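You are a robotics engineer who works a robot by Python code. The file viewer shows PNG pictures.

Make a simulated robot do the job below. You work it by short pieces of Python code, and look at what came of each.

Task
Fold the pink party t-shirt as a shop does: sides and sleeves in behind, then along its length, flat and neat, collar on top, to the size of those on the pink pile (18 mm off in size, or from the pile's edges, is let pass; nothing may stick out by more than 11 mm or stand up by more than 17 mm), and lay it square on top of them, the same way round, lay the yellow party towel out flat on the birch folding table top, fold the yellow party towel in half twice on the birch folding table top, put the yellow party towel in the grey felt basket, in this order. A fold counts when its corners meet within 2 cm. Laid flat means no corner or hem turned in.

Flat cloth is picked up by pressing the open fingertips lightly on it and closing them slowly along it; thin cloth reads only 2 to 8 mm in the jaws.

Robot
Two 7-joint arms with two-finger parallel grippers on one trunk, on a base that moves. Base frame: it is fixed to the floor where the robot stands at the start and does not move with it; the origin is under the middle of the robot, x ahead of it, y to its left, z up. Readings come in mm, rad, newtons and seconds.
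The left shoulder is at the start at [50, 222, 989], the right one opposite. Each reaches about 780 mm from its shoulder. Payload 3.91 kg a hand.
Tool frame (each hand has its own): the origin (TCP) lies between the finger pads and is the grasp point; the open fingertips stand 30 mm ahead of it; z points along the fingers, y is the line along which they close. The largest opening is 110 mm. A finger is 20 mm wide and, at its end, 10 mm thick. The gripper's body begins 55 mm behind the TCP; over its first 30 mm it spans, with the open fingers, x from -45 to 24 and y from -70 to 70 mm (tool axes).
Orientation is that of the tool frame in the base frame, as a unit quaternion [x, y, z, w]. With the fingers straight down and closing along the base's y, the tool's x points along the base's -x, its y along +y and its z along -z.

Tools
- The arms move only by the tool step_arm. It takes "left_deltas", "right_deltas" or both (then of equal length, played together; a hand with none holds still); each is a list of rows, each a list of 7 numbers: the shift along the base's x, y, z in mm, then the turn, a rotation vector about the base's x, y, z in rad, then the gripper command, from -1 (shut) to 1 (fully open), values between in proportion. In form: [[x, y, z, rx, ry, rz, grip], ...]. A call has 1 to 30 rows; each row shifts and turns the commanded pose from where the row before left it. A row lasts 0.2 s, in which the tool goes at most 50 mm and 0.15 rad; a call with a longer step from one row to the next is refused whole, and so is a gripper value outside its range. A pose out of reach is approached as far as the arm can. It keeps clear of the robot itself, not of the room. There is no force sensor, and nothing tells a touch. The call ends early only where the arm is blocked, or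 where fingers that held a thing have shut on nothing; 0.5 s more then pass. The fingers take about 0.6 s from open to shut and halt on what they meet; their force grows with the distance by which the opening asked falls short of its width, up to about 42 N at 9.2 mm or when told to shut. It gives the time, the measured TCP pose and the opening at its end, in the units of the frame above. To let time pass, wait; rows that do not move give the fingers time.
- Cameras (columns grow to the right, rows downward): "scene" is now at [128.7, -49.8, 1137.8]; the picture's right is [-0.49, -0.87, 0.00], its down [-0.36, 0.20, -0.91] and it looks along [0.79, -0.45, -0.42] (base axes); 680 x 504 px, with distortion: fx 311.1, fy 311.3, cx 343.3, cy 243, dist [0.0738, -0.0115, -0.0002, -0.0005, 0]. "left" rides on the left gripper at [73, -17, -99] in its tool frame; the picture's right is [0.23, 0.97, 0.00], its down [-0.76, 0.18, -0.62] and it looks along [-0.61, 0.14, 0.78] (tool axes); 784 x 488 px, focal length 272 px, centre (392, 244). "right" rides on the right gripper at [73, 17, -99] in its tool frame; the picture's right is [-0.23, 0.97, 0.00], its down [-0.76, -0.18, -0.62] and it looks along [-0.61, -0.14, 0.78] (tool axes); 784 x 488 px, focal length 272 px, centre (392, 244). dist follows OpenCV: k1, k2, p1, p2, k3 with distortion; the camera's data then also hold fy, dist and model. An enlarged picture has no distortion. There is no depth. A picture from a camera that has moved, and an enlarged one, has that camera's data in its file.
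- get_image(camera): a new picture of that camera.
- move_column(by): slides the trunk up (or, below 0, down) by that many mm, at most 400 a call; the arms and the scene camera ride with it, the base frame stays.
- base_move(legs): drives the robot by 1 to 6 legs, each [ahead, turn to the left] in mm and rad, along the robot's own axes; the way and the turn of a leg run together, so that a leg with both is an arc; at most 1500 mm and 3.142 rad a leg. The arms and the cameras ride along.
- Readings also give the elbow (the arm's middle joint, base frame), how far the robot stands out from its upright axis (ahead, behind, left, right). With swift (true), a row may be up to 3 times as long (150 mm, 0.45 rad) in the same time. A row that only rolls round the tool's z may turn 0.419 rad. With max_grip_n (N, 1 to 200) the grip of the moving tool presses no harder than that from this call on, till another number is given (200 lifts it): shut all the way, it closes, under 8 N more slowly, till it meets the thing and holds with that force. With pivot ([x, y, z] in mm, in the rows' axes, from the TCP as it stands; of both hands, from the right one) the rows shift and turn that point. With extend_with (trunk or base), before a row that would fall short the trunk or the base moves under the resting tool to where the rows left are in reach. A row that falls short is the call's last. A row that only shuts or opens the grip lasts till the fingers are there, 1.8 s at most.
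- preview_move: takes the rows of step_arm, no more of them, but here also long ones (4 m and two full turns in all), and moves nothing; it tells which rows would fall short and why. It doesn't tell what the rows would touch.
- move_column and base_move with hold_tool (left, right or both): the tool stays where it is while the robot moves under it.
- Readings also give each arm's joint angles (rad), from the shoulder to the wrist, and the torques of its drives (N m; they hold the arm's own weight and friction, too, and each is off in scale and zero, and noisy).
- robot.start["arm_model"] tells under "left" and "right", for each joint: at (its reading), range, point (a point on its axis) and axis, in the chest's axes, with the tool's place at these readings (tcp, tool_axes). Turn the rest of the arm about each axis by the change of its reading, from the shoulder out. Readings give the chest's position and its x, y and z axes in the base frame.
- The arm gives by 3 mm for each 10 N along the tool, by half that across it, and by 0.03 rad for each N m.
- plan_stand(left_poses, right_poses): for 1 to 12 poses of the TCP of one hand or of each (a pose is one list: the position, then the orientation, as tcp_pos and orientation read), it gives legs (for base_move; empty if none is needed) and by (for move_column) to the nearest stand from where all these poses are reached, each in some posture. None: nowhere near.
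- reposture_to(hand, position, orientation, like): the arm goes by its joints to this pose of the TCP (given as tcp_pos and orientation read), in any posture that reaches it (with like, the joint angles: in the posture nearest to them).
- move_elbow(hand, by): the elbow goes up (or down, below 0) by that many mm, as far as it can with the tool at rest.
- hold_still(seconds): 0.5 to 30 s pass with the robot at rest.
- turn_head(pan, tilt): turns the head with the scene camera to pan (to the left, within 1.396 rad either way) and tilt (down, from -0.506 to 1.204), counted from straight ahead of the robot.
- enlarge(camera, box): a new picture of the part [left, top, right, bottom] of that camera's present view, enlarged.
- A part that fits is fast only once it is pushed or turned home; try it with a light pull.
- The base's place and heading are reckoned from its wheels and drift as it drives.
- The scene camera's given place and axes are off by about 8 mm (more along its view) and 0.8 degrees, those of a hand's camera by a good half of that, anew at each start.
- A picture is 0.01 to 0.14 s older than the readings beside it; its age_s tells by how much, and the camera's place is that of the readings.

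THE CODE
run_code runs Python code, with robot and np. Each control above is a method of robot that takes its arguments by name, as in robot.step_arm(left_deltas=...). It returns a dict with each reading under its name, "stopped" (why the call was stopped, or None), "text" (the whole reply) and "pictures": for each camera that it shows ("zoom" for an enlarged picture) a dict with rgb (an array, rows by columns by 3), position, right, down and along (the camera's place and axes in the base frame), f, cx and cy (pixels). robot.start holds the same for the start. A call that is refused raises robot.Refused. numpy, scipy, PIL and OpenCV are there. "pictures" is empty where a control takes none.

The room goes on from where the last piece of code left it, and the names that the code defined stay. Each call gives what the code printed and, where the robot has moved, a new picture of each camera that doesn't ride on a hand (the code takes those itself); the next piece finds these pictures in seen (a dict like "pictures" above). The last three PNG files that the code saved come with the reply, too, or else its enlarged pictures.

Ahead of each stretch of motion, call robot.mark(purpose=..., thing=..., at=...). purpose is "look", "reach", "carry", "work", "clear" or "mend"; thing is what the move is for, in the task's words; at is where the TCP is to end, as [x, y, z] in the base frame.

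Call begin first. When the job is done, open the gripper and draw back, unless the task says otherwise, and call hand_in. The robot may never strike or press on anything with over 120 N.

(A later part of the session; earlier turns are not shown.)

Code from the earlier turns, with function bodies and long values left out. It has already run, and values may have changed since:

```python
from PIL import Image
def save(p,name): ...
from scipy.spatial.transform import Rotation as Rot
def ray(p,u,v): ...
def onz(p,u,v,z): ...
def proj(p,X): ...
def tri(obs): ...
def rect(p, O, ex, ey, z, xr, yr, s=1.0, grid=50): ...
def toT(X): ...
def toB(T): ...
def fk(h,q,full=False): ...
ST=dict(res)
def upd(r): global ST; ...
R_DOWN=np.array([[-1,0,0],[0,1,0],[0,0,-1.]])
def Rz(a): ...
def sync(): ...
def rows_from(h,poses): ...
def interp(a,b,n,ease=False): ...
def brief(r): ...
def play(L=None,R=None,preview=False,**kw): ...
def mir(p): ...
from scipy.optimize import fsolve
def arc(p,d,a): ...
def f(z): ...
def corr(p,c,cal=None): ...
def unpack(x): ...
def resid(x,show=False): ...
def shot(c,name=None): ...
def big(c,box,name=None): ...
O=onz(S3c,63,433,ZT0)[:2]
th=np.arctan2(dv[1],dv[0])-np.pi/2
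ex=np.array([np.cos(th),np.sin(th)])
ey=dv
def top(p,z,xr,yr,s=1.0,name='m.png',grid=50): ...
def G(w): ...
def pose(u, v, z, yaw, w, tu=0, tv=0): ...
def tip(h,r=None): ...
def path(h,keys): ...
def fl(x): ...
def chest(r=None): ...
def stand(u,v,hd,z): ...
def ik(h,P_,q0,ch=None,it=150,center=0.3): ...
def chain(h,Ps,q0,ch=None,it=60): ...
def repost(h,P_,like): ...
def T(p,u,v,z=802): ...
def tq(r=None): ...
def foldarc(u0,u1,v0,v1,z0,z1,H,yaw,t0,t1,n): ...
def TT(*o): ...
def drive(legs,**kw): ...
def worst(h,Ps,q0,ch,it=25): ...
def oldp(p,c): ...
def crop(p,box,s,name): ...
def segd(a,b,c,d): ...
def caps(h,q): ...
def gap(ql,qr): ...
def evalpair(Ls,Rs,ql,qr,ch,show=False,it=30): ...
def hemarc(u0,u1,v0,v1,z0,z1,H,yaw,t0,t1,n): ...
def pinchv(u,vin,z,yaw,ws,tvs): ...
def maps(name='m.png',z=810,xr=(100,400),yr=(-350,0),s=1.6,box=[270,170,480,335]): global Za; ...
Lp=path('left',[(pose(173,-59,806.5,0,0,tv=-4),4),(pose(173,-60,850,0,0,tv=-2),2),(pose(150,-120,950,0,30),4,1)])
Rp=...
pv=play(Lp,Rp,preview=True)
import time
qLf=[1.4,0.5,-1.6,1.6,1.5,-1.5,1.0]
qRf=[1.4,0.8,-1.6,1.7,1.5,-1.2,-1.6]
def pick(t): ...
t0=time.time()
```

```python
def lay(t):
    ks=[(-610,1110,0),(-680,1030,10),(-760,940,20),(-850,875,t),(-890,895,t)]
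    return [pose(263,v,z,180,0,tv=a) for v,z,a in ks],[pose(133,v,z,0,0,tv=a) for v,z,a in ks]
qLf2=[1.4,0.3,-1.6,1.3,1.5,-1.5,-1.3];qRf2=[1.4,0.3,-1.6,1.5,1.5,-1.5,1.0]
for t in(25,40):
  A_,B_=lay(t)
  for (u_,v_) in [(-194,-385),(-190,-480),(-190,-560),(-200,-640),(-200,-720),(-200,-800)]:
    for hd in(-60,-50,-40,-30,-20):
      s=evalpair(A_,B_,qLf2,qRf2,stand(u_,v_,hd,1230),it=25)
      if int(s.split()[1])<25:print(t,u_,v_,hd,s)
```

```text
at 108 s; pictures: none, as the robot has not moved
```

```python
A_,B_=lay(25)
print(evalpair(A_,B_,qLf2,qRf2,stand(-200,-640,-40,1230),show=True))
print(evalpair(A_,B_,qLf2,qRf2,stand(-190,-520,-48,1230),show=True))
```

```text
0 [ 2.04  1.35 -1.72  2.13  1.83 -1.78 -1.64] 0.0 [ 223. -331. 1265.] | [ 2.03 -0.4  -1.55  1.23  2.02 -1.5   1.06] 62.7 [ -36. -892. 1349.] gap 32
1 [ 1.85  0.99 -1.86  1.98  1.71 -1.64 -1.49] 0.0 [ 267. -431. 1274.] | [ 1.69 -0.24 -1.61  1.51  1.78 -1.36  1.03] 0.0 [ -30. -956. 1262.] gap 40
2 [ 1.61  0.56 -1.91  1.56  1.65 -1.61 -1.46] 0.0 [ 274. -560. 1234.] | [ 1.38  0.06 -1.63  1.56  1.63 -1.25  0.76] 0.0 [  -80. -1029.  1171.] gap 40
3 [ 1.39  0.13 -1.86  0.89  1.59 -1.65 -1.66] 0.0 [ 217. -675. 1172.] | [ 1.19  0.24 -1.56  1.39  1.62 -1.25  0.38] 0.0 [ -128. -1057.  1121.] gap 40
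4 [ 1.38 -0.06 -1.8   0.56  1.55 -1.72 -1.8 ] 0.0 [ 179. -717. 1171.] | [ 1.22  0.3  -1.51  1.37  1.67 -1.32  0.3 ] 0.0 [ -140. -1071.  1131.] gap 38
err 76 margin 0.00 R2@0 gap 32
0 [ 2.05  1.15 -1.77  2.04  1.85 -1.69 -1.41] 0.0 [ 289. -325. 1290.] | [ 1.97 -0.32 -1.57  1.39  1.97 -1.52  0.87] 0.0 [ -67. -818. 1338.] gap 40
1 [ 1.83  0.8  -1.86  1.77  1.76 -1.61 -1.37] 0.0 [ 301. -434. 1282.] | [ 1.68 -0.07 -1.63  1.5   1.81 -1.4   0.72] 0.0 [ -94. -896. 1260.] gap 40
2 [ 1.58  0.38 -1.88  1.22  1.72 -1.63 -1.49] 0.0 [ 267. -557. 1226.] | [ 1.39  0.12 -1.6   1.36  1.73 -1.35  0.37] 0.0 [-137. -934. 1175.] gap 40
3 [ 1.35 -0.15 -1.85  0.28  1.63 -1.7  -1.86] 25.6 [ 152. -661. 1161.] | [ 1.23  0.14 -1.52  0.98  1.73 -1.4  -0.06] 0.0 [-150. -929. 1132.] gap 30
4 [ 1.4  -0.18 -1.81  0.28  1.63 -1.75 -1.84] 54.4 [ 146. -668. 1176.] | [ 1.28  0.14 -1.49  0.86  1.76 -1.47 -0.17] 0.0 [-147. -932. 1146.] gap 27
err 58 margin 0.08 R2@0 gap 27
at 108 s; pictures: none, as the robot has not moved
```

```python
SP=6;HW=68
def hp(uc,vc,z,psi,t,w,hw=None):
    hw=hw or HW;o=[]
    for sg,y0 in((-1,0),(1,180)):
        R=Rz(th+np.radians(psi))@Rot.from_euler('x',t,degrees=True).as_matrix()@Rot.from_euler('y',sg*SP,degrees=True).as_matrix()@Rz(np.radians(y0))@R_DOWN
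        d=Rz(np.radians(psi))@np.array([sg*hw,0,0])
        o.append((toB([uc+d[0],vc+d[1],z])-30*R[:,2],R,G(w)))
    return o
a_,b_=hp(237,-270,810,0,45,40);print(toT(a_[0]),toT(b_[0]),Rz(-th)@a_[1][:,2])
def seq(ks): 
    z=[hp(*k) for k in ks];return [a for a,_ in z],[b for _,b in z]
PK=lambda t:seq([(237,-285,830,0,t,46),(237,-270,812,0,t,0),(237,-225,930,0,25,0),(237,-190,1060,0,0,0)])
LY=lambda t:seq([(198,-600,1080,-170,0,0),(198,-680,1015,-180,-10,0),(198,-760,940,-180,-20,0),(198,-850,872,-180,-t,0),(198,-880,895,-180,-t,30)])
def best(Ps,ql,qr,u_,v_,hds,z):
    o=[]
    for hd in hds:
        s=evalpair(*Ps,ql,qr,stand(u_,v_,hd,z),it=25);f=s.split()
        o.append((float(f[1])*10-min(float(f[3]),.3)*100-min(float(f[-1]),35)*0.7,hd,s))
    return min(o)[1:]
for u_,v_ in[(-194,-385),(-200,-480),(-200,-520),(-200,-550),(-200,-580),(-200,-610),(-200,-650)]:
    print(u_,v_,'pick',best(PK(47),qLf,qRf,u_,v_,range(8,56,3),1209),'lay',best(LY(28),qLf2,qRf2,u_,v_,range(-56,-20,3),1209))
```

```text
[ 165.86 -291.1   831.1 ] [ 308.14 -291.1   831.1 ] [ 0.1  0.7 -0.7]
-194 -385 pick (14, 'err 0 margin 0.07 R2@3 gap 44') lay (-56, 'err 155 margin 0.00 L4@2 gap 60')
-200 -480 pick (32, 'err 0 margin 0.09 L2@0 gap 56') lay (-56, 'err 73 margin 0.05 L4@4 gap 47')
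-200 -520 pick (41, 'err 0 margin 0.06 L2@0 gap 67') lay (-56, 'err 39 margin 0.00 R2@0 gap 52')
-200 -550 pick (47, 'err 0 margin 0.03 L2@0 gap 67') lay (-53, 'err 23 margin 0.00 R2@0 gap 58')
-200 -580 pick (50, 'err 9 margin 0.03 L2@0 gap 63') lay (-47, 'err 20 margin 0.00 R2@0 gap 58')
-200 -610 pick (53, 'err 24 margin 0.00 R4@3 gap 58') lay (-41, 'err 18 margin 0.00 R2@0 gap 59')
-200 -650 pick (53, 'err 56 margin 0.08 L2@1 gap 51') lay (-35, 'err 19 margin 0.00 R2@0 gap 62')
at 108 s; pictures: none, as the robot has not moved
```

```python
LY=lambda t:seq([(198,-605,1080,-160,0,0),(198,-640,1050,-172,-5,0),(198,-680,1015,-180,-10,0),(198,-760,940,-180,-20,0),(198,-850,872,-180,-t,0),(198,-880,895,-180,-t,30)])
for z in(1209,1240):
 for u_,v_ in[(-180,-600),(-180,-630),(-180,-660),(-200,-630),(-200,-660),(-200,-700)]:
    print(z,u_,v_,'lay',best(LY(30),qLf2,qRf2,u_,v_,range(-50,-15,3),z))
print(evalpair(*PK(47),qLf,qRf,stand(-194,-385,15,1209),show=True))
```

```text
1209 -180 -600 lay (-47, 'err 0 margin 0.01 R2@0 gap 67')
1209 -180 -630 lay (-41, 'err 0 margin 0.02 R2@0 gap 67')
1209 -180 -660 lay (-35, 'err 0 margin 0.02 R2@0 gap 67')
1209 -200 -630 lay (-41, 'err 9 margin 0.00 R2@0 gap 63')
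1209 -200 -660 lay (-35, 'err 8 margin 0.00 R2@0 gap 63')
1209 -200 -700 lay (-26, 'err 19 margin 0.01 R2@0 gap 67')
1240 -180 -600 lay (-47, 'err 8 margin 0.00 R2@0 gap 63')
1240 -180 -630 lay (-41, 'err 7 margin 0.01 R2@0 gap 64')
1240 -180 -660 lay (-35, 'err 4 margin 0.00 L4@5 gap 61')
1240 -200 -630 lay (-41, 'err 14 margin 0.00 R2@0 gap 60')
1240 -200 -660 lay (-35, 'err 12 margin 0.00 R2@0 gap 61')
1240 -200 -700 lay (-29, 'err 25 margin 0.00 R2@0 gap 59')
0 [ 1.25 -0.33 -2.07  1.19  1.15 -1.88  1.35] 0.0 [  76. -199. 1113.] | [ 0.75  0.47 -0.97  1.27  1.57 -1.   -2.57] 0.0 [ 131. -652. 1017.] gap 46
1 [ 1.2  -0.28 -2.08  1.19  1.09 -1.87  1.34] 0.0 [  72. -187. 1099.] | [ 0.75  0.41 -0.98  1.18  1.56 -0.97 -2.61] 0.0 [ 130. -634. 1011.] gap 46
2 [ 1.7   0.13 -1.97  1.81  1.43 -1.59  1.4 ] 0.0 [  77.  -60. 1239.] | [ 1.2   0.26 -1.23  1.23  1.44 -1.31 -2.04] 0.0 [ 193. -572. 1110.] gap 67
3 [ 1.89  0.61 -1.7   1.97  1.74 -1.47  1.08] 0.0 [  -8.   54. 1287.] | [ 1.7  -0.27 -1.54  0.47  1.72 -1.74 -2.13] 0.0 [ 156. -420. 1246.] gap 57
err 0 margin 0.07 L2@0 gap 46
at 108 s; pictures: none, as the robot has not moved
```

```python
robot.mark(purpose='reach',thing='pink party t-shirt',at=fl(hp(237,-300,850,0,47,46)[0][0]))
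r=drive([[0,-0.405]])
PL=hp(237,-265,945,0,20,30)[0]
q=ik('left',PL,qLf)[0];print(q)
repost('left',PL,q)
PR=pose(345,-470,950,180,70,tv=25,tu=-6)
q=ik('right',PR,qRf)[0];print(q)
repost('right',PR,q)
upd(robot.turn_head(pan=-0.15,tilt=0.9))
S7=shot('scene');top(S7,806,(-50,600),(-900,50),1.2,'m.png');shot('left','l.png');
```

```text
t 110.1 stopped None
  left [678.8, -307.8, 980.8] w 30.0 q [1.496, 0.227, -1.6, 1.543, -1.644, 1.524, -2.487] elb [591.0, -33.0, 1186.0]
  right [632.5, -559.0, 980.5] w 70.2 q [1.583, 1.194, -1.731, 2.084, -1.637, 1.262, 0.335] elb [415.0, -792.0, 1207.0]
  chest [243.9, -298.3, 1208.9] base [245.2, -298.9, -0.01]
  stand [-194.7  -384.87    0.  ] 14.603926336331797
[ 1.73  0.09 -1.92  1.79  1.5  -1.54  1.42]
t 115.8 stopped None
  left [621.6, -287.0, 973.3] w 30.0 q [1.733, 0.094, -1.909, 1.794, 1.503, -1.546, 1.415] elb [593.0, -72.0, 1248.0]
  right [632.4, -559.0, 980.6] w 70.2 q [1.588, 1.194, -1.728, 2.086, -1.632, 1.269, 0.335] elb [414.0, -792.0, 1205.0]
  chest [243.9, -298.0, 1206.1] base [245.2, -298.9, -0.01]
[ 1.23  0.89 -1.24  1.45  1.74 -1.37 -2.4 ]
t 120.7 stopped None
  left [621.8, -287.3, 973.2] w 30.0 q [1.728, 0.093, -1.915, 1.792, 1.497, -1.541, 1.415] elb [593.0, -72.0, 1249.0]
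  right [743.4, -536.0, 976.9] w 70.2 q [1.192, 0.88, -1.201, 1.45, 1.719, -1.384, -2.398] elb [480.0, -741.0, 1141.0]
  chest [244.1, -298.1, 1209.3] base [245.2, -298.9, -0.01]
at 122 s; pictures: scene, m.png, l.png
```

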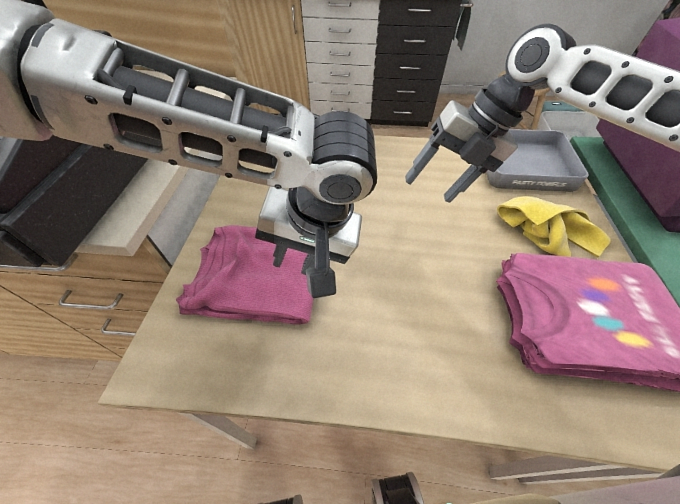

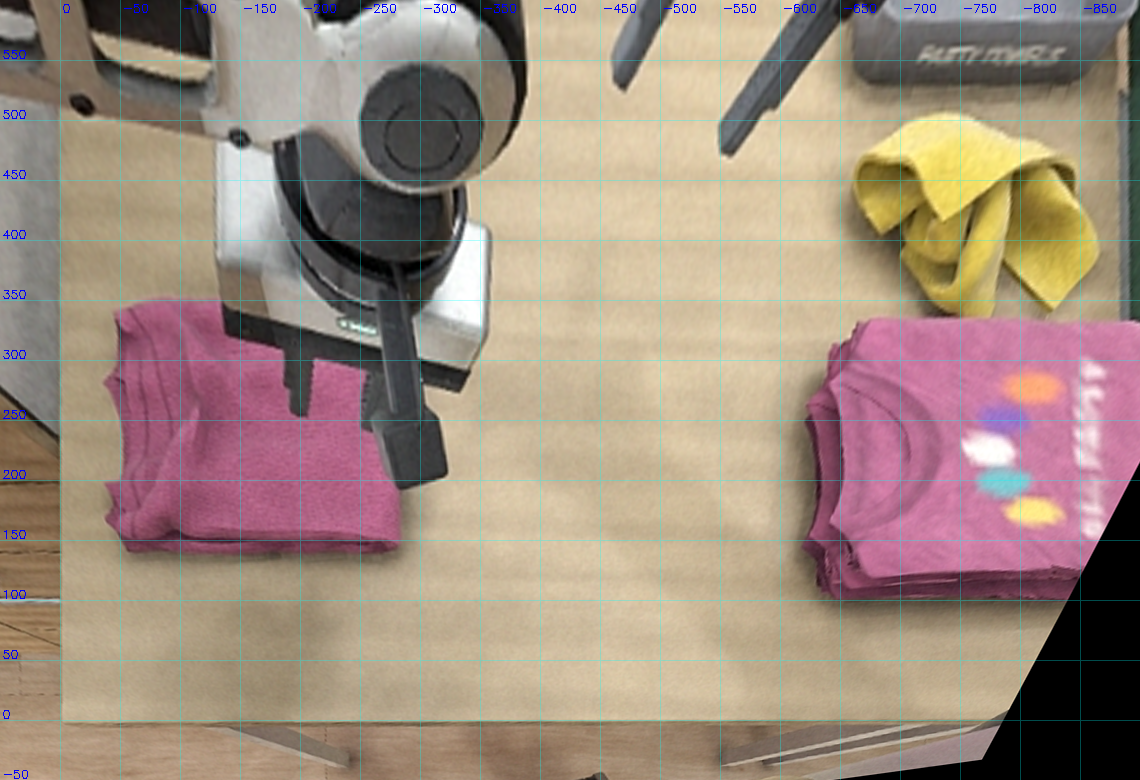

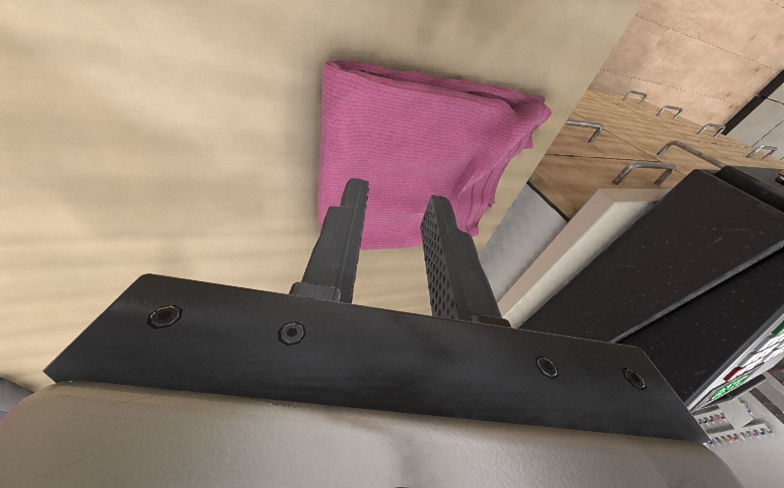

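```python
def pp(keys):
    L=path('left',[(k[0][0],*k[1:]) for k in keys]);R=path('right',[(k[0][1],*k[1:]) for k in keys]);return L,R
Lp,Rp=pp([(hp(238.5,-287,836,1.5,47,42),8,1)])
pv=play(Lp,Rp,preview=True)
if 'every row' in pv['text']:
    robot.mark(purpose='reach',thing='pink party t-shirt',at=fl(Lp[-1][0]))
    r=play(Lp,Rp);tq();La=shot('left','l.png');Ra=shot('right','r.png');Za=big('scene',[160,200,400,380],'z1.png')
```

```text
every row is in reach
 err left [0.47 0.34 0.15] [-0. -0.  0.]
 err right [-0.57  0.18 -0.15] [ 0.  0. -0.]
t 124.0 stopped None
  left [615.1, -321.9, 856.5] w 43.0 q [1.356, -0.384, -2.183, 1.169, 1.342, -1.798, 1.386] elb [557.0, -207.0, 1139.0]
  right [752.3, -355.7, 856.2] w 41.2 q [0.869, 0.492, -1.141, 1.232, 1.724, -0.944, -2.613] elb [501.0, -649.0, 1039.0]
  chest [244.0, -298.1, 1207.7] base [245.2, -298.9, -0.012]
  tips [ 170.87 -288.36  836.12] [ 305.88 -285.19  835.86] 
  tq [10.76, -1.55, 4.07, -0.95, 0.03, -0.77, -0.07] [12.38, 1.25, 4.56, 3.09, 0.56, 0.16, 0.16]
at 124 s; pictures: scene, l.png, r.png, z1.png
```

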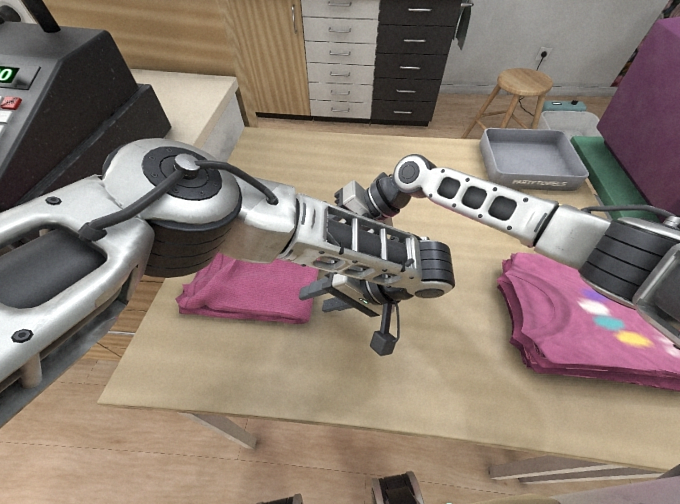

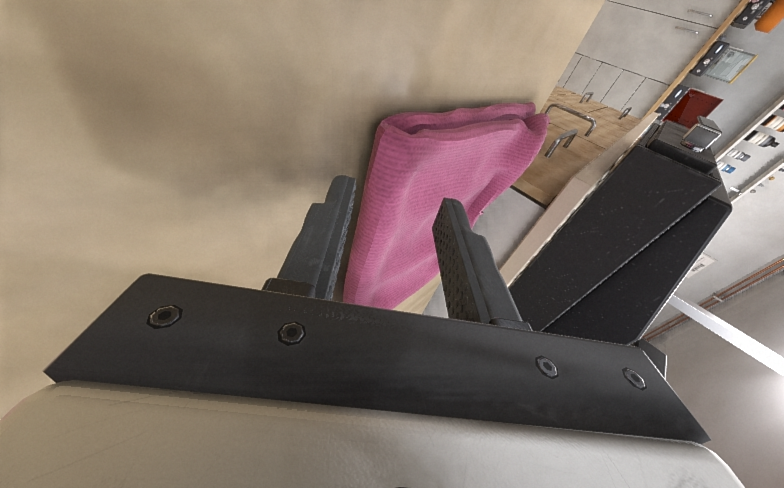

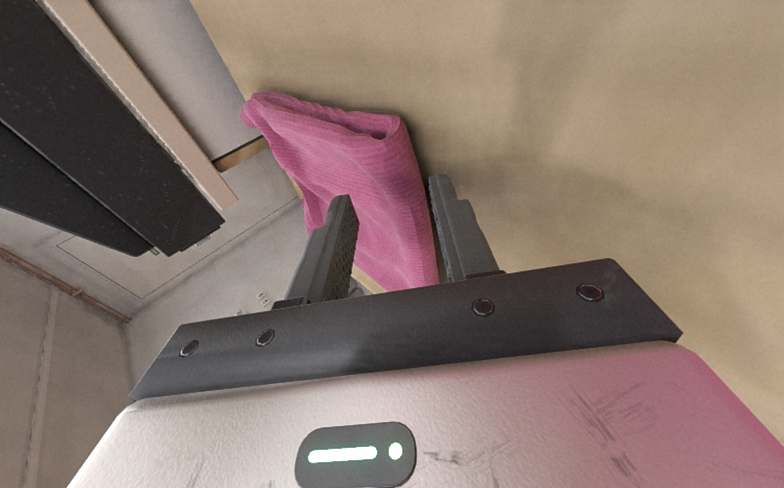

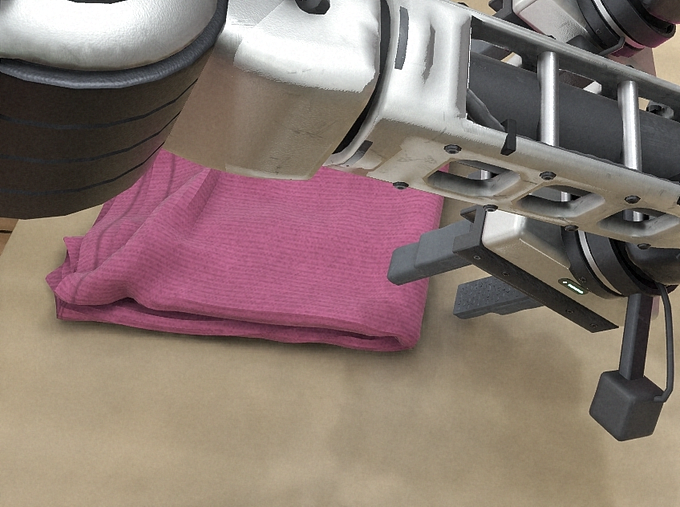

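```python
i1=rect(La,O,ex,ey,805,(120,260),(-330,-230),4,10);i2=rect(Ra,O,ex,ey,805,(220,360),(-330,-230),4,10);i3=rect(Za,O,ex,ey,810,(120,260),(-330,-230),4,10)
Image.fromarray(np.hstack([i1,i2,i3])).save('m.png')
print(toT(La['position']),toT(Ra['position']))
big('left',[330,70,490,170],'l.png');big('right',[300,70,460,170],'r.png');
```

```text
[  92.13 -387.46  901.55] [ 392.73 -383.38  905.49]
at 124 s; pictures: m.png, l.png, r.png
```

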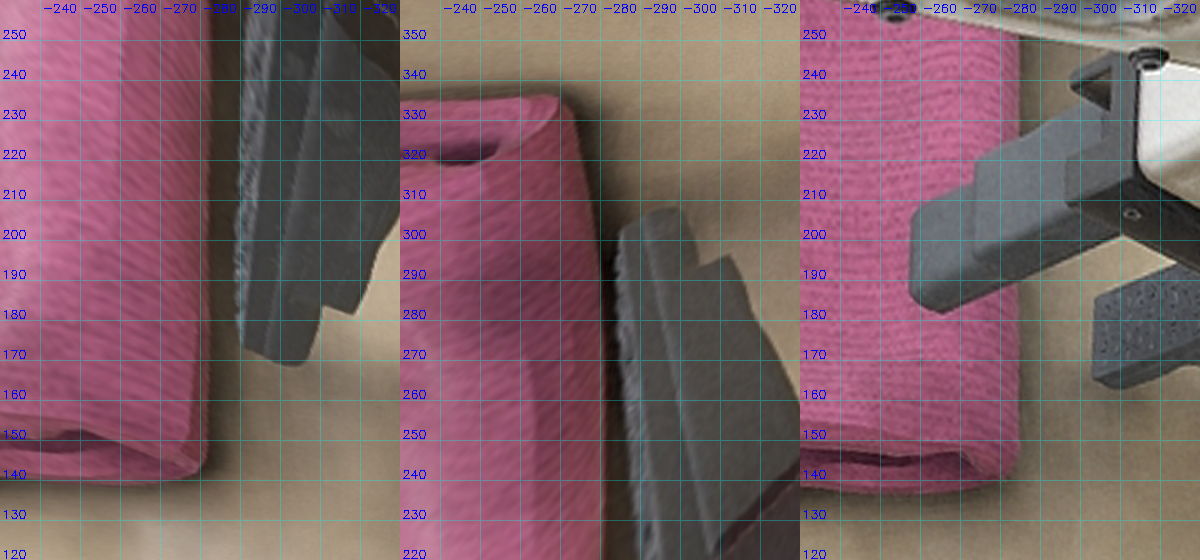

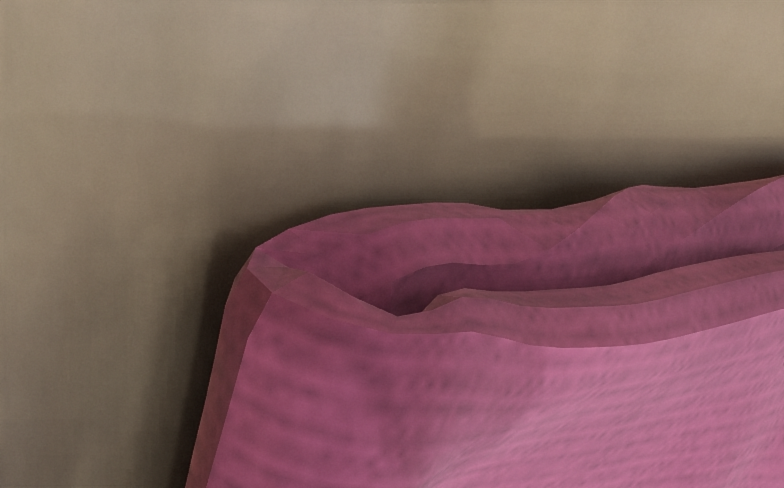

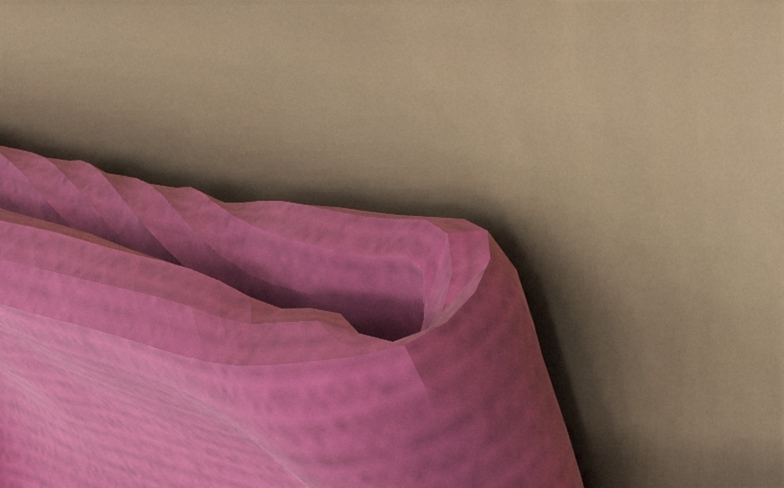

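```python
Lp,Rp=pp([(hp(238.5,-276,821.3,1.5,47,42),3),(hp(238.5,-260,821.3,1.5,47,42),5)])
r=play(Lp,Rp);tq()
big('left',[260,70,540,250],'l.png');big('right',[240,70,520,250],'r.png');Za=big('scene',[230,260,380,370],'z1.png')
```

```text
err left [-2.1  -3.52  2.45] [-0.01  0.    0.  ]
 err right [-0.24 -3.68  2.15] [-0.01  0.   -0.01]
t 125.8 stopped None
  left [619.6, -299.7, 844.1] w 43.0 q [1.309, -0.291, -2.15, 1.225, 1.244, -1.799, 1.388] elb [564.0, -182.0, 1127.0]
  right [759.7, -333.5, 843.8] w 41.2 q [0.874, 0.403, -1.152, 1.129, 1.702, -0.927, -2.628] elb [510.0, -624.0, 1036.0]
  chest [242.9, -298.8, 1209.6] base [245.2, -298.9, -0.012]
  tips [ 169.4  -265.94  823.52] [ 307.31 -262.    823.26] 
  tq [10.16, 2.16, 2.02, -0.65, 0.04, -0.88, -0.03] [10.69, -2.61, 2.5, 3.32, 0.62, 0.4, 0.12]
at 126 s; pictures: scene, l.png, r.png, z1.png
```

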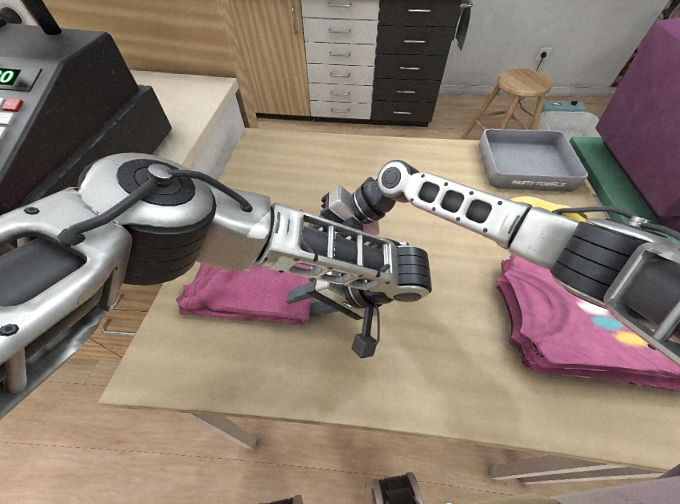

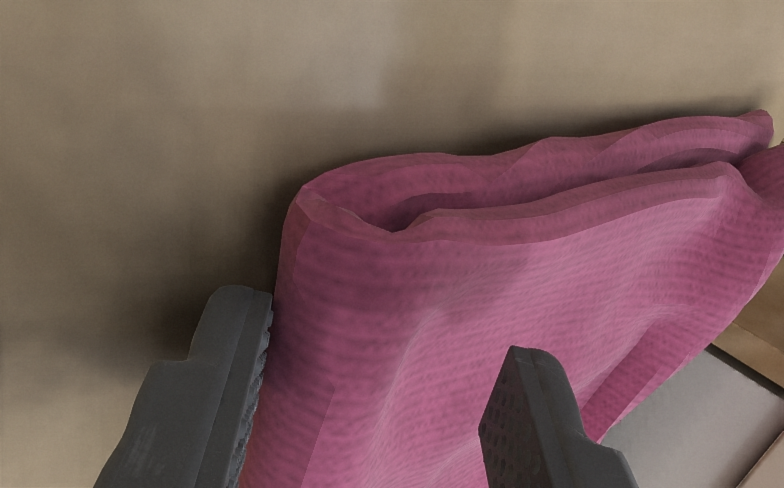

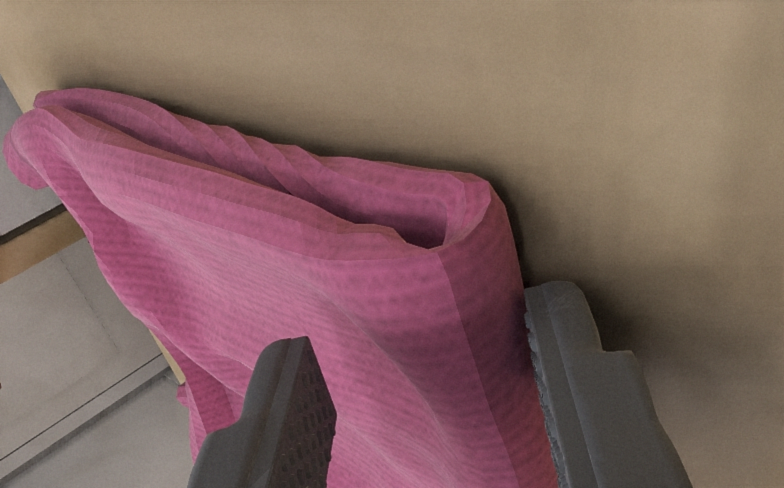

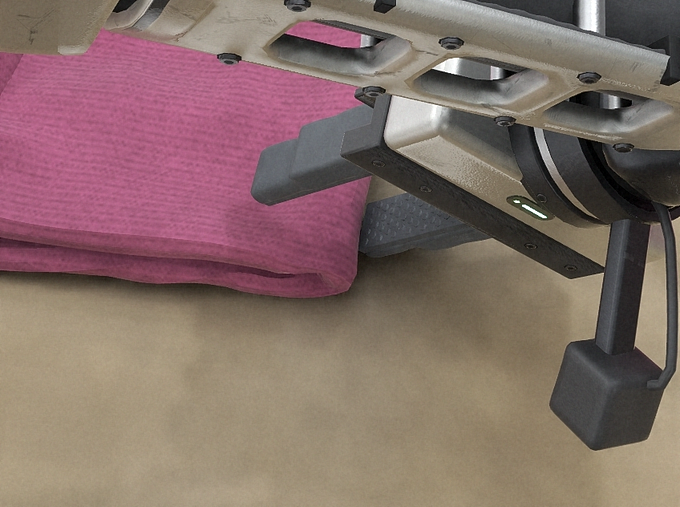

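```python
robot.mark(purpose='carry',thing='pink party t-shirt',at=fl(hp(238.5,-262,845,1.5,45,0)[0][0]))
Lp,Rp=pp([(hp(238.5,-261,823.6,1.5,47,42),2),(hp(238.5,-270.5,813,1.5,47,10),9),(hp(238.5,-271,813,1.5,47,0),2),(hp(238.5,-271,813.5,1.5,47,0),3),(hp(238.5,-268,845,1.5,45,0),3)])
r=play(Lp,Rp);tq()
big('left',[260,70,540,250],'l.png');big('right',[240,70,520,250],'r.png');Za=big('scene',[160,220,380,370],'z1.png')
```

```text
err left [-0.08 -0.    0.  ] [ 0. -0.  0.]
 err right [-1.01  0.44 -0.5 ] [-0.01 -0.   -0.  ]
t 135.2 stopped None
  left [619.7, -303.2, 866.1] w 7.0 q [1.356, -0.267, -2.094, 1.295, 1.257, -1.836, 1.403] elb [570.0, -176.0, 1139.0]
  right [757.0, -336.4, 865.6] w 7.8 q [0.925, 0.45, -1.19, 1.227, 1.677, -0.941, -2.524] elb [514.0, -637.0, 1049.0]
  chest [243.9, -298.0, 1208.9] base [245.2, -298.9, -0.012]
  tips [ 170.51 -269.73  845.08] [ 305.56 -266.13  844.41] 
  tq [11.11, -0.85, 4.75, -0.57, 0.05, -0.8, -0.09] [12.97, 0.68, 4.77, 2.42, 0.69, 0.19, 0.06]
at 135 s; pictures: scene, l.png, r.png, z1.png
```

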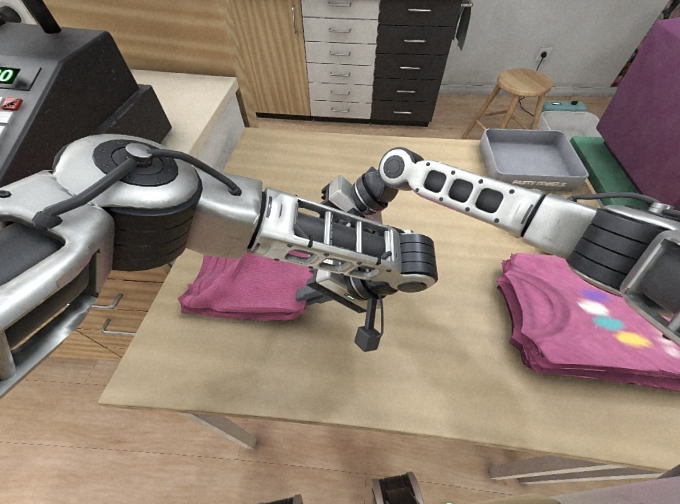

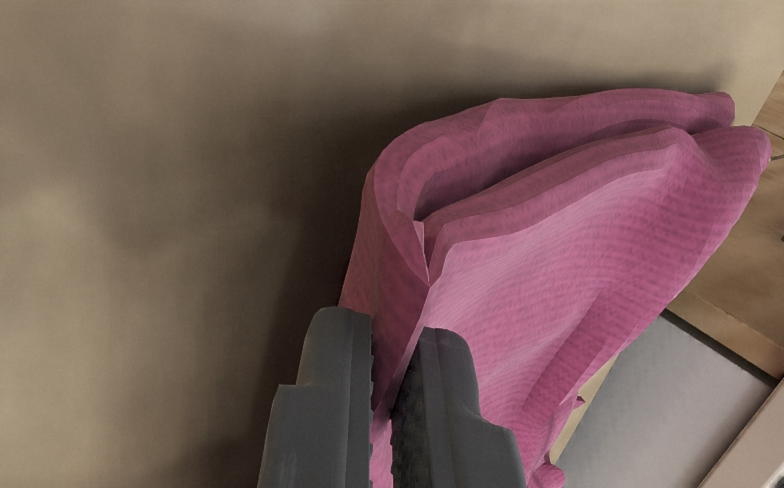

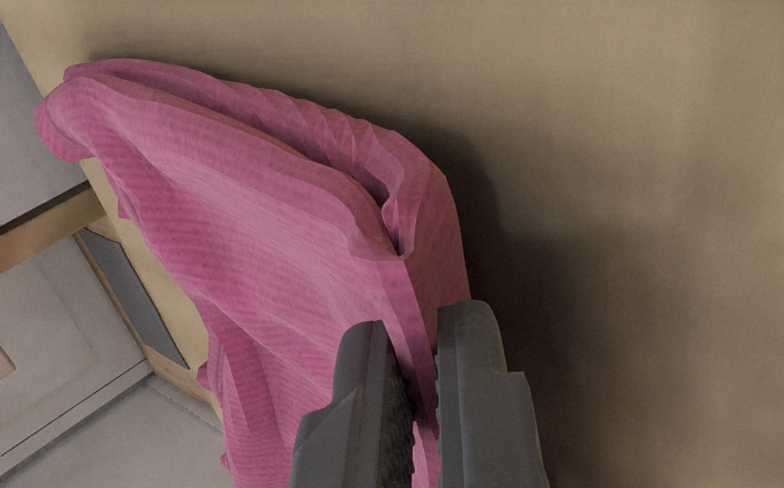

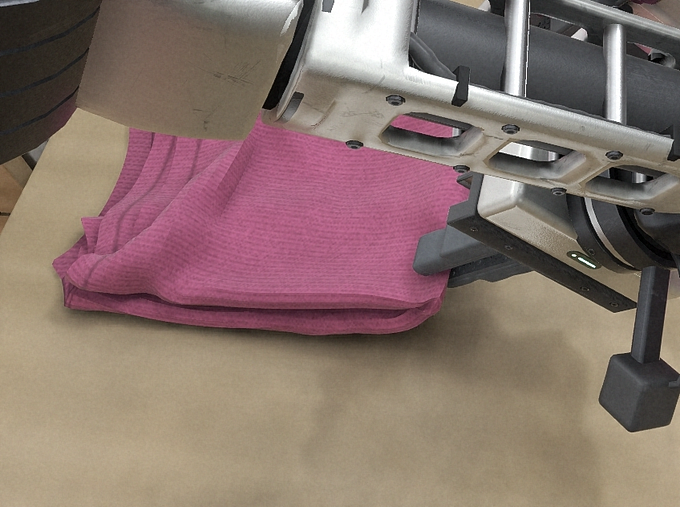

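```python
Lp,Rp=pp([(hp(238,-250,910,1.5,30,0),4),(hp(236,-228,990,0,12,0),5),(hp(230,-212,1060,-2,3,0),6),(hp(215,-215,1095,-12,0,0),4)])
pv=play(Lp,Rp,preview=True)
if 'every row' in pv['text']:
    robot.mark(purpose='carry',thing='pink party t-shirt',at=fl(Lp[-1][0]))
    r=play(Lp,Rp);tq();La=shot('left','l.png');Ra=shot('right','r.png');Za=big('scene',[130,100,400,360],'z1.png')
```

```text
every row is in reach
 err left [-1.   -0.48  0.36] [0.01 0.   0.  ]
 err right [-0.76  0.51  0.06] [ 0.  0. -0.]
t 139.5 stopped None
  left [620.8, -210.2, 1125.2] w 6.5 q [1.763, 0.62, -1.419, 2.016, 1.74, -1.681, 0.958] elb [548.0, 77.0, 1261.0]
  right [747.6, -274.2, 1124.9] w 7.2 q [1.679, -0.023, -1.351, 0.932, 1.637, -1.826, -1.691] elb [586.0, -499.0, 1247.0]
  chest [244.1, -298.1, 1210.1] base [245.2, -298.9, -0.012]
  tips [ 147.59 -201.44 1095.36] [ 280.52 -228.87 1095.08] 
  tq [11.35, 0.28, 6.0, -1.82, 0.06, -0.06, -0.02] [14.67, 0.33, 4.18, -0.07, 0.2, -0.19, 0.09]
at 140 s; pictures: scene, l.png, r.png, z1.png
```

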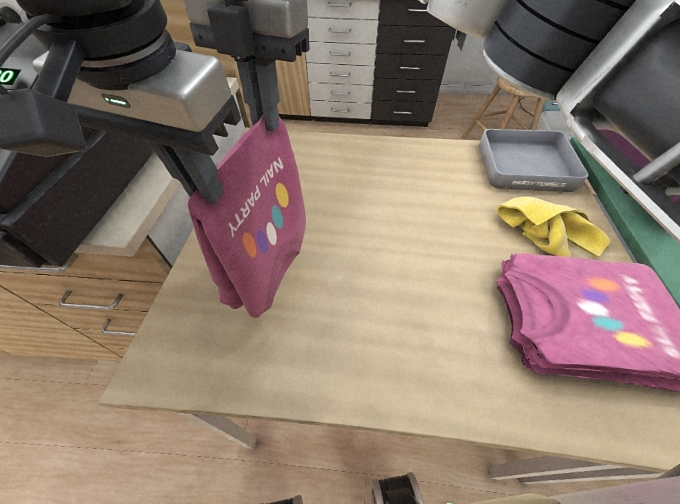

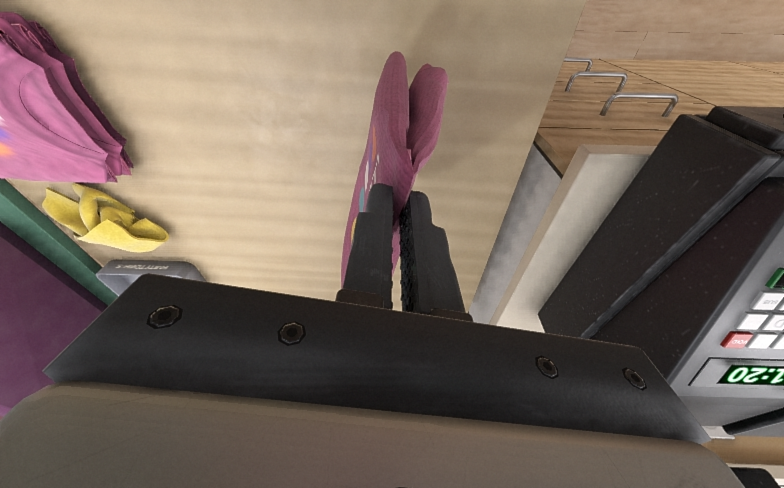

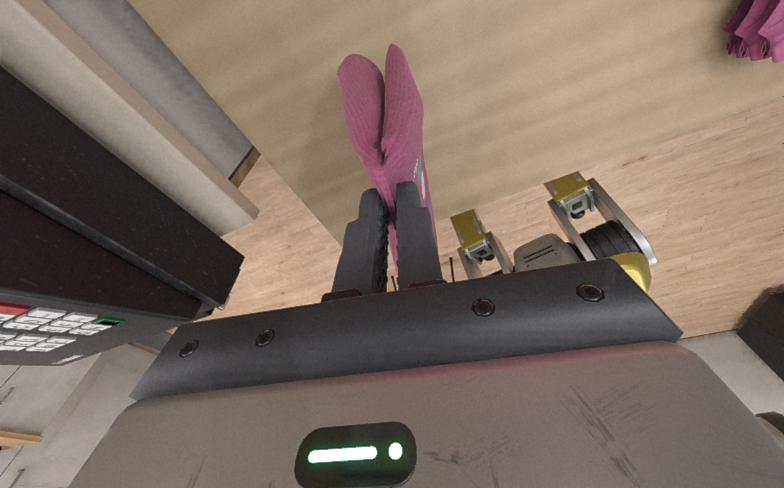

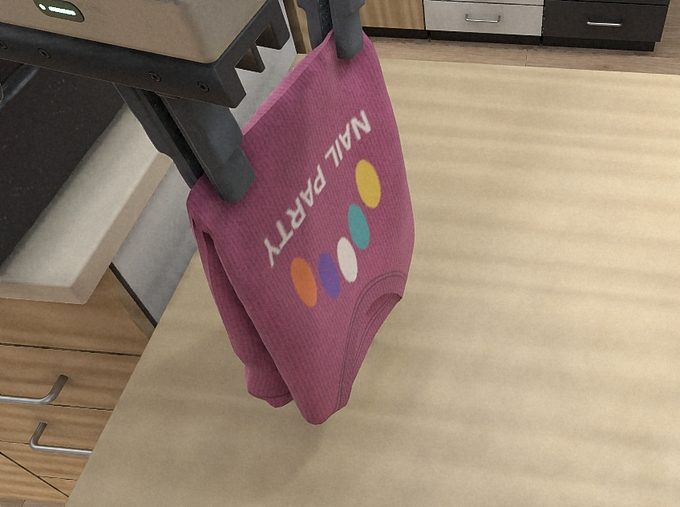

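```python
def curstand(): 
    x,y,h=ST['robot x, y, heading'];t=toT([x,y,0]);return (t[0],t[1],h-th)
def clear(legs,p=None):
    p=p or curstand();m=1e9
    for d,a in legs:
        for k in range(20):
            p=arc(p,d/20,a/20);m=min(m,-p[0]-(91*np.cos(p[2])+200*abs(np.sin(p[2]))))
    return p,m
tgt=(-198,-650,np.radians(-37));p_=curstand()
def mk(z): return [[-120,-0.75],[50,z[0]],[z[1],0],[70,tgt[2]-p_[2]+0.75-z[0]]]
z=fsolve(lambda z:np.array(clear(mk(z))[0][:2])-tgt[:2],[-0.7,200]);legs=[fl(l) for l in mk(z)];print(legs,clear(legs),np.degrees(p_[2]-0.75+z[0]))
LY=seq([(200,-640,1120,-150,0,0),(196,-615,1085,-156,0,0),(198,-645,1050,-168,-5,0),(198,-690,1010,-178,-10,0),(198,-765,940,-180,-20,0),(198,-853,872,-180,-30,0),(198,-880,895,-180,-26,30)])
print(evalpair(*LY,qLf2,qRf2,stand(*tgt[:2],-37,1209),show=True))
```

```text
[[-120.0, -0.75], [50.0, -0.8310095927089542], [189.2493503722723, 0.0], [70.0, 0.6823511711833496]] ((np.float64(-197.99999999989774), np.float64(-649.999999999954), np.float64(-0.6457718232379006)), np.float64(2.956899592587604)) -76.0958422546147
0 [ 2.13  1.31 -1.74  2.03  1.97 -1.8  -1.2 ] 0.0 [ 211. -326. 1256.] | [ 2.03 -0.27 -1.52  1.45  1.96 -1.46  0.56] 0.0 [ -31. -931. 1335.] gap 67
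1 [ 2.01  1.41 -1.7   2.1   1.89 -1.77 -1.34] 0.0 [ 201. -309. 1236.] | [ 1.99 -0.36 -1.56  1.46  1.91 -1.41  0.75] 0.0 [ -20. -908. 1321.] gap 67
2 [ 1.92  1.19 -1.78  2.    1.85 -1.7  -1.47] 0.0 [ 235. -362. 1250.] | [ 1.85 -0.27 -1.58  1.56  1.81 -1.36  0.98] 0.0 [ -16. -940. 1287.] gap 67
3 [ 1.82  0.92 -1.84  1.85  1.81 -1.64 -1.55] 0.0 [ 264. -438. 1253.] | [ 1.7  -0.13 -1.62  1.68  1.67 -1.29  1.14] 0.0 [ -25. -986. 1245.] gap 67
4 [ 1.65  0.51 -1.9   1.45  1.78 -1.64 -1.57] 0.0 [ 267. -563. 1224.] | [ 1.42  0.18 -1.63  1.76  1.54 -1.17  0.93] 0.0 [  -78. -1061.  1165.] gap 67
5 [ 1.38 -0.06 -1.86  0.53  1.65 -1.79 -1.86] 0.0 [ 183. -707. 1146.] | [ 1.17  0.42 -1.52  1.6   1.62 -1.12  0.45] 0.0 [ -147. -1094.  1099.] gap 67
6 [ 1.41 -0.11 -1.8   0.46  1.64 -1.8  -1.9 ] 0.0 [ 174. -719. 1157.] | [ 1.21  0.45 -1.48  1.62  1.6  -1.21  0.47] 0.0 [ -152. -1102.  1112.] gap 67
err 0 margin 0.04 R2@1 gap 67
at 140 s; pictures: none, as the robot has not moved
```

```python
def relT(x,y,p=None):
    p=p or curstand();c_,s_=np.cos(p[2]),np.sin(p[2]);return p[0]+c_*x-s_*y,p[1]+s_*x+c_*y
hd=np.degrees(p_[2])
k1=relT(385,150);k2=relT(330,215)
Lp,Rp=pp([(hp(*k1,1120,hd-70,0,0),8),(hp(*k2,1125,hd-110,0,0),8)])
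pv=play(Lp,Rp,preview=True)
if 'every row' in pv['text']:
    robot.mark(purpose='carry',thing='pink party t-shirt',at=fl(hp(198,-640,1120,-150,0,0)[0][0]))
    r=play(Lp,Rp);tq()
    if r['stopped'] is None and min(r['left_gripper_width'],r['right_gripper_width'])>5:
        drive(legs);tq()
        S8=shot('scene');La=shot('left','l.png');Ra=shot('right','r.png');top(S8,852,(0,500),(-950,-450),1.6,'m.png')
```

```text
every row is in reach
 err left [-1.09  0.23 -0.44] [-0.    0.01  0.  ]
 err right [-0.73  1.22 -0.54] [-0. -0. -0.]
t 143.8 stopped None
  left [601.8, -21.1, 1154.4] w 6.5 q [1.696, 1.194, -1.237, 2.009, 1.918, -1.899, -1.009] elb [427.0, 191.0, 1231.0]
  right [551.9, -153.2, 1154.3] w 7.0 q [1.812, -0.182, -1.337, 1.517, 1.749, -1.681, 0.518] elb [571.0, -452.0, 1282.0]
  chest [243.9, -298.1, 1208.7] base [245.2, -298.9, -0.012]
  tips [  76.34  -26.67 1124.58] [  63.5  -160.87 1124.46] 
  tq [9.1, -0.55, 5.77, -1.72, 0.19, -0.06, 0.01] [9.98, 1.49, 5.35, -1.29, 0.02, 0.03, 0.11]
t 151.4 stopped None
  left [600.2, -666.1, 1154.6] w 6.2 q [1.693, 1.196, -1.232, 2.012, 1.915, -1.897, -1.005] elb [662.0, -397.0, 1231.0]
  right [465.1, -707.2, 1154.3] w 6.8 q [1.808, -0.18, -1.333, 1.52, 1.747, -1.681, 0.515] elb [241.0, -906.0, 1281.0]
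  chest [162.5, -552.4, 1208.7] base [162.8, -551.6, -0.927]
  stand [-208.07 -650.33    0.  ] -37.93630347716469
  tips [ 241.42 -648.07 1124.77] [ 127.09 -719.66 1124.47] 
  tq [8.72, -0.43, 5.67, -1.66, 0.15, -0.05, 0.02] [10.02, 2.17, 5.62, -0.75, 0.09, 0.01, 0.12]
at 152 s; pictures: scene, l.png, r.png, m.png
```

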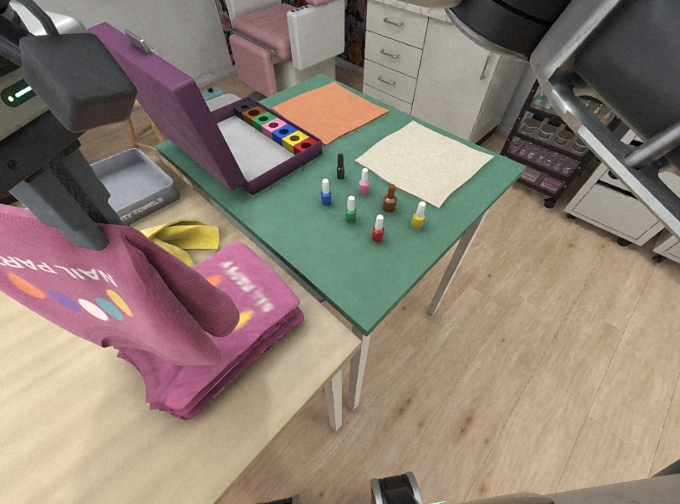

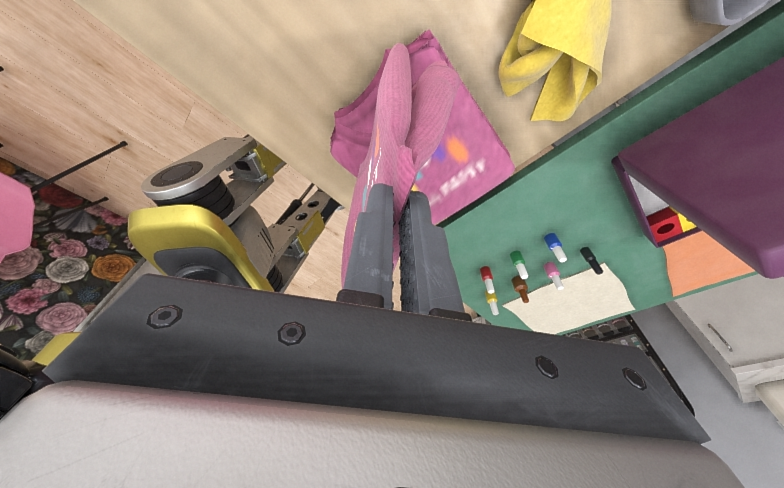

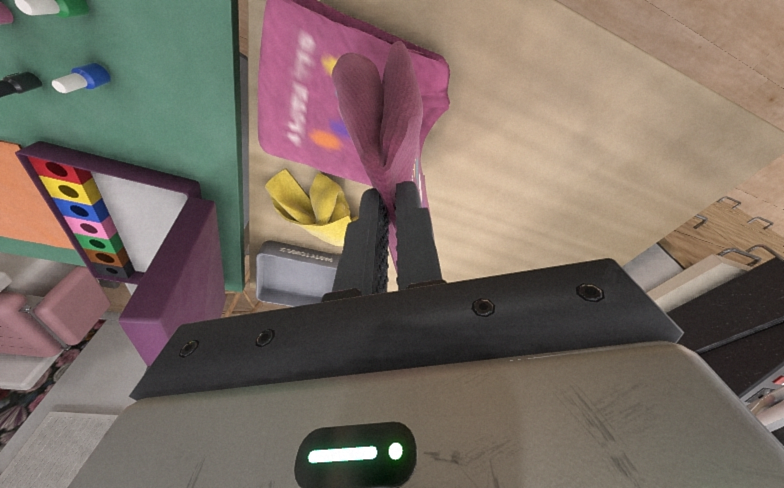

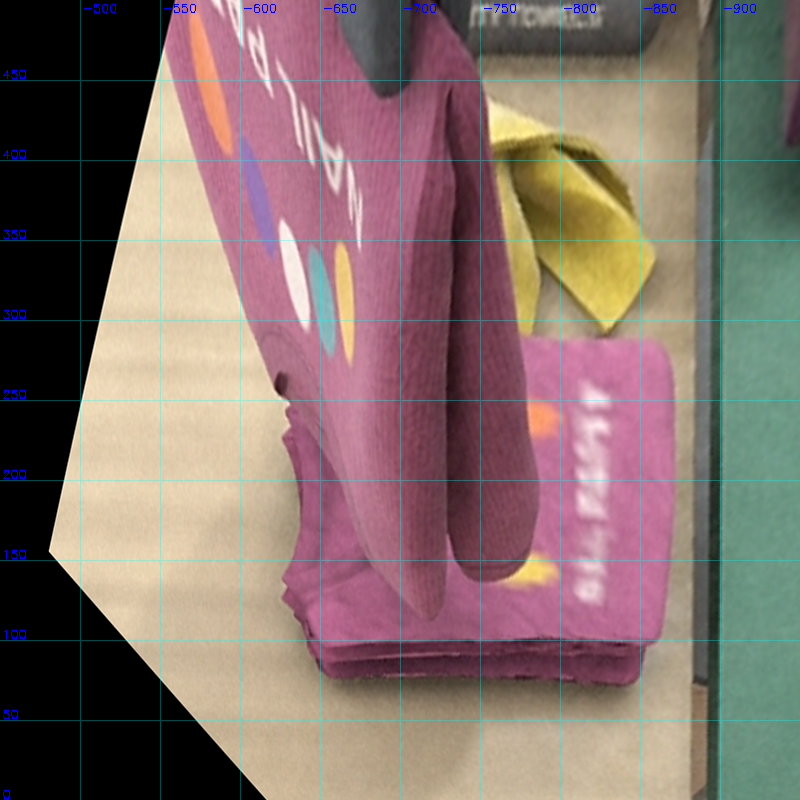

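```python
Zs=big('scene',[100,220,330,430]);Zr=big('right',[230,0,470,200]);Zl=big('left',[310,10,540,240])
ims=[rect(p,O,ex,ey,852,(60,330),(-900,-590),1.4,20) for p in(Zs,Zl,Zr)]
Image.fromarray(np.hstack(ims)).save('m.png')
UC=194
Lp,Rp=pp([(hp(UC,-610,1105,-180,-20,0),7,1)])
ks=[(hp(UC,-610,1105,-180,-20,0),7,1),(hp(UC,-665,1058,-180,-22,0),4),(hp(UC,-735,995,-180,-25,0),4),(hp(UC,-800,925,-180,-29,0),4),(hp(UC,-838,886,-180,-32,0),4)]
Lp,Rp=pp(ks);play(Lp+[hp(UC,-858,872,-180,-32,0)[0]],Rp+[hp(UC,-858,872,-180,-32,0)[1]],preview=True);
```

```text
every row is in reach
at 154 s; pictures: scene, m.png
```

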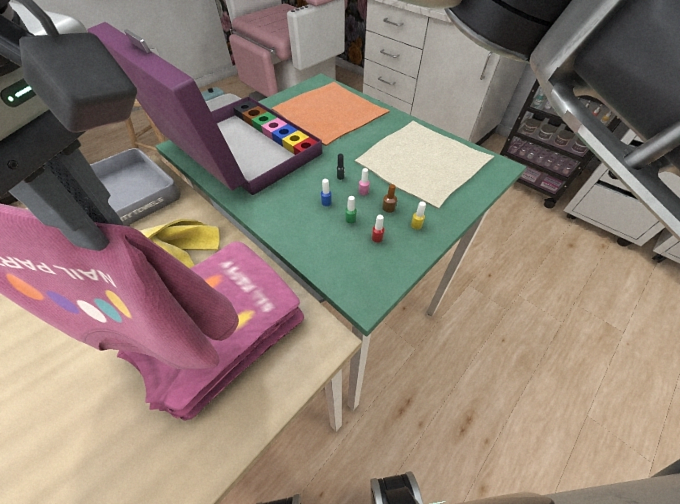

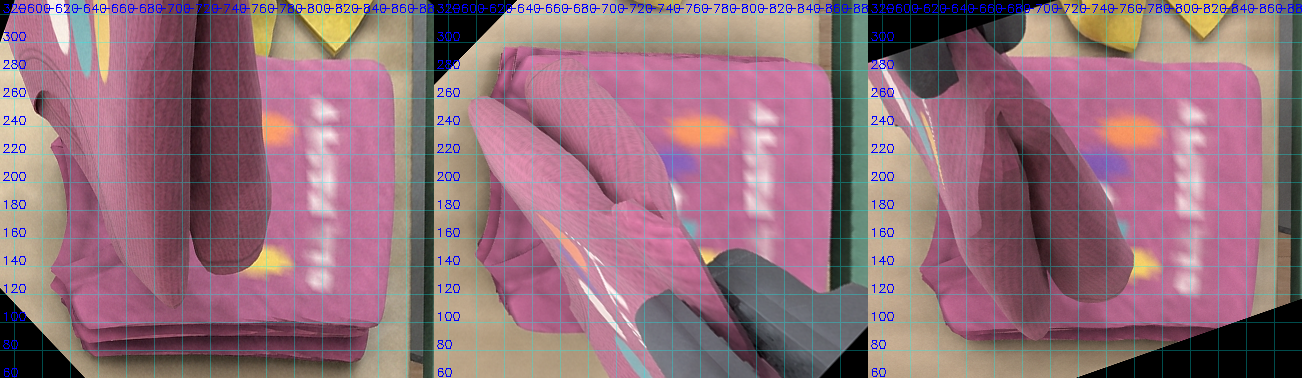

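```python
UC=192
ks=[(hp(UC,-606,1108,-180,-20,0),8,1),(hp(UC,-665,1058,-180,-22,0),5),(hp(UC,-735,995,-180,-25,0),5)]
Lp,Rp=pp(ks)
robot.mark(purpose='carry',thing='pink party t-shirt',at=fl(hp(UC,-853,872,-180,-32,0)[0][0]))
r=play(Lp,Rp);tq();La=shot('left','l.png');Ra=shot('right','r.png');Za=big('scene',[60,200,340,440],'z1.png')
```

```text
err left [ 0.5  -0.35 -0.34] [-0.   -0.    0.01]
 err right [ 0.81 -0.1   0.06] [ 0. -0. -0.]
t 157.8 stopped None
  left [592.6, -769.2, 1021.7] w 6.0 q [1.847, 0.557, -2.035, 1.531, 1.922, -1.71, -1.58] elb [637.0, -577.0, 1272.0]
  right [455.6, -731.7, 1022.1] w 6.8 q [1.422, 0.115, -1.477, 1.742, 1.604, -1.253, 0.956] elb [181.0, -970.0, 1167.0]
  chest [162.9, -552.2, 1209.3] base [162.8, -551.7, -0.927]
  tips [ 260.56 -735.26  994.64] [ 124.85 -734.85  995.08] 
  tq [13.41, 0.55, 5.58, -1.64, 0.09, -0.39, 0.0] [11.56, -1.29, 5.75, 0.82, 0.35, 0.15, 0.21]
at 158 s; pictures: scene, l.png, r.png, z1.png
```

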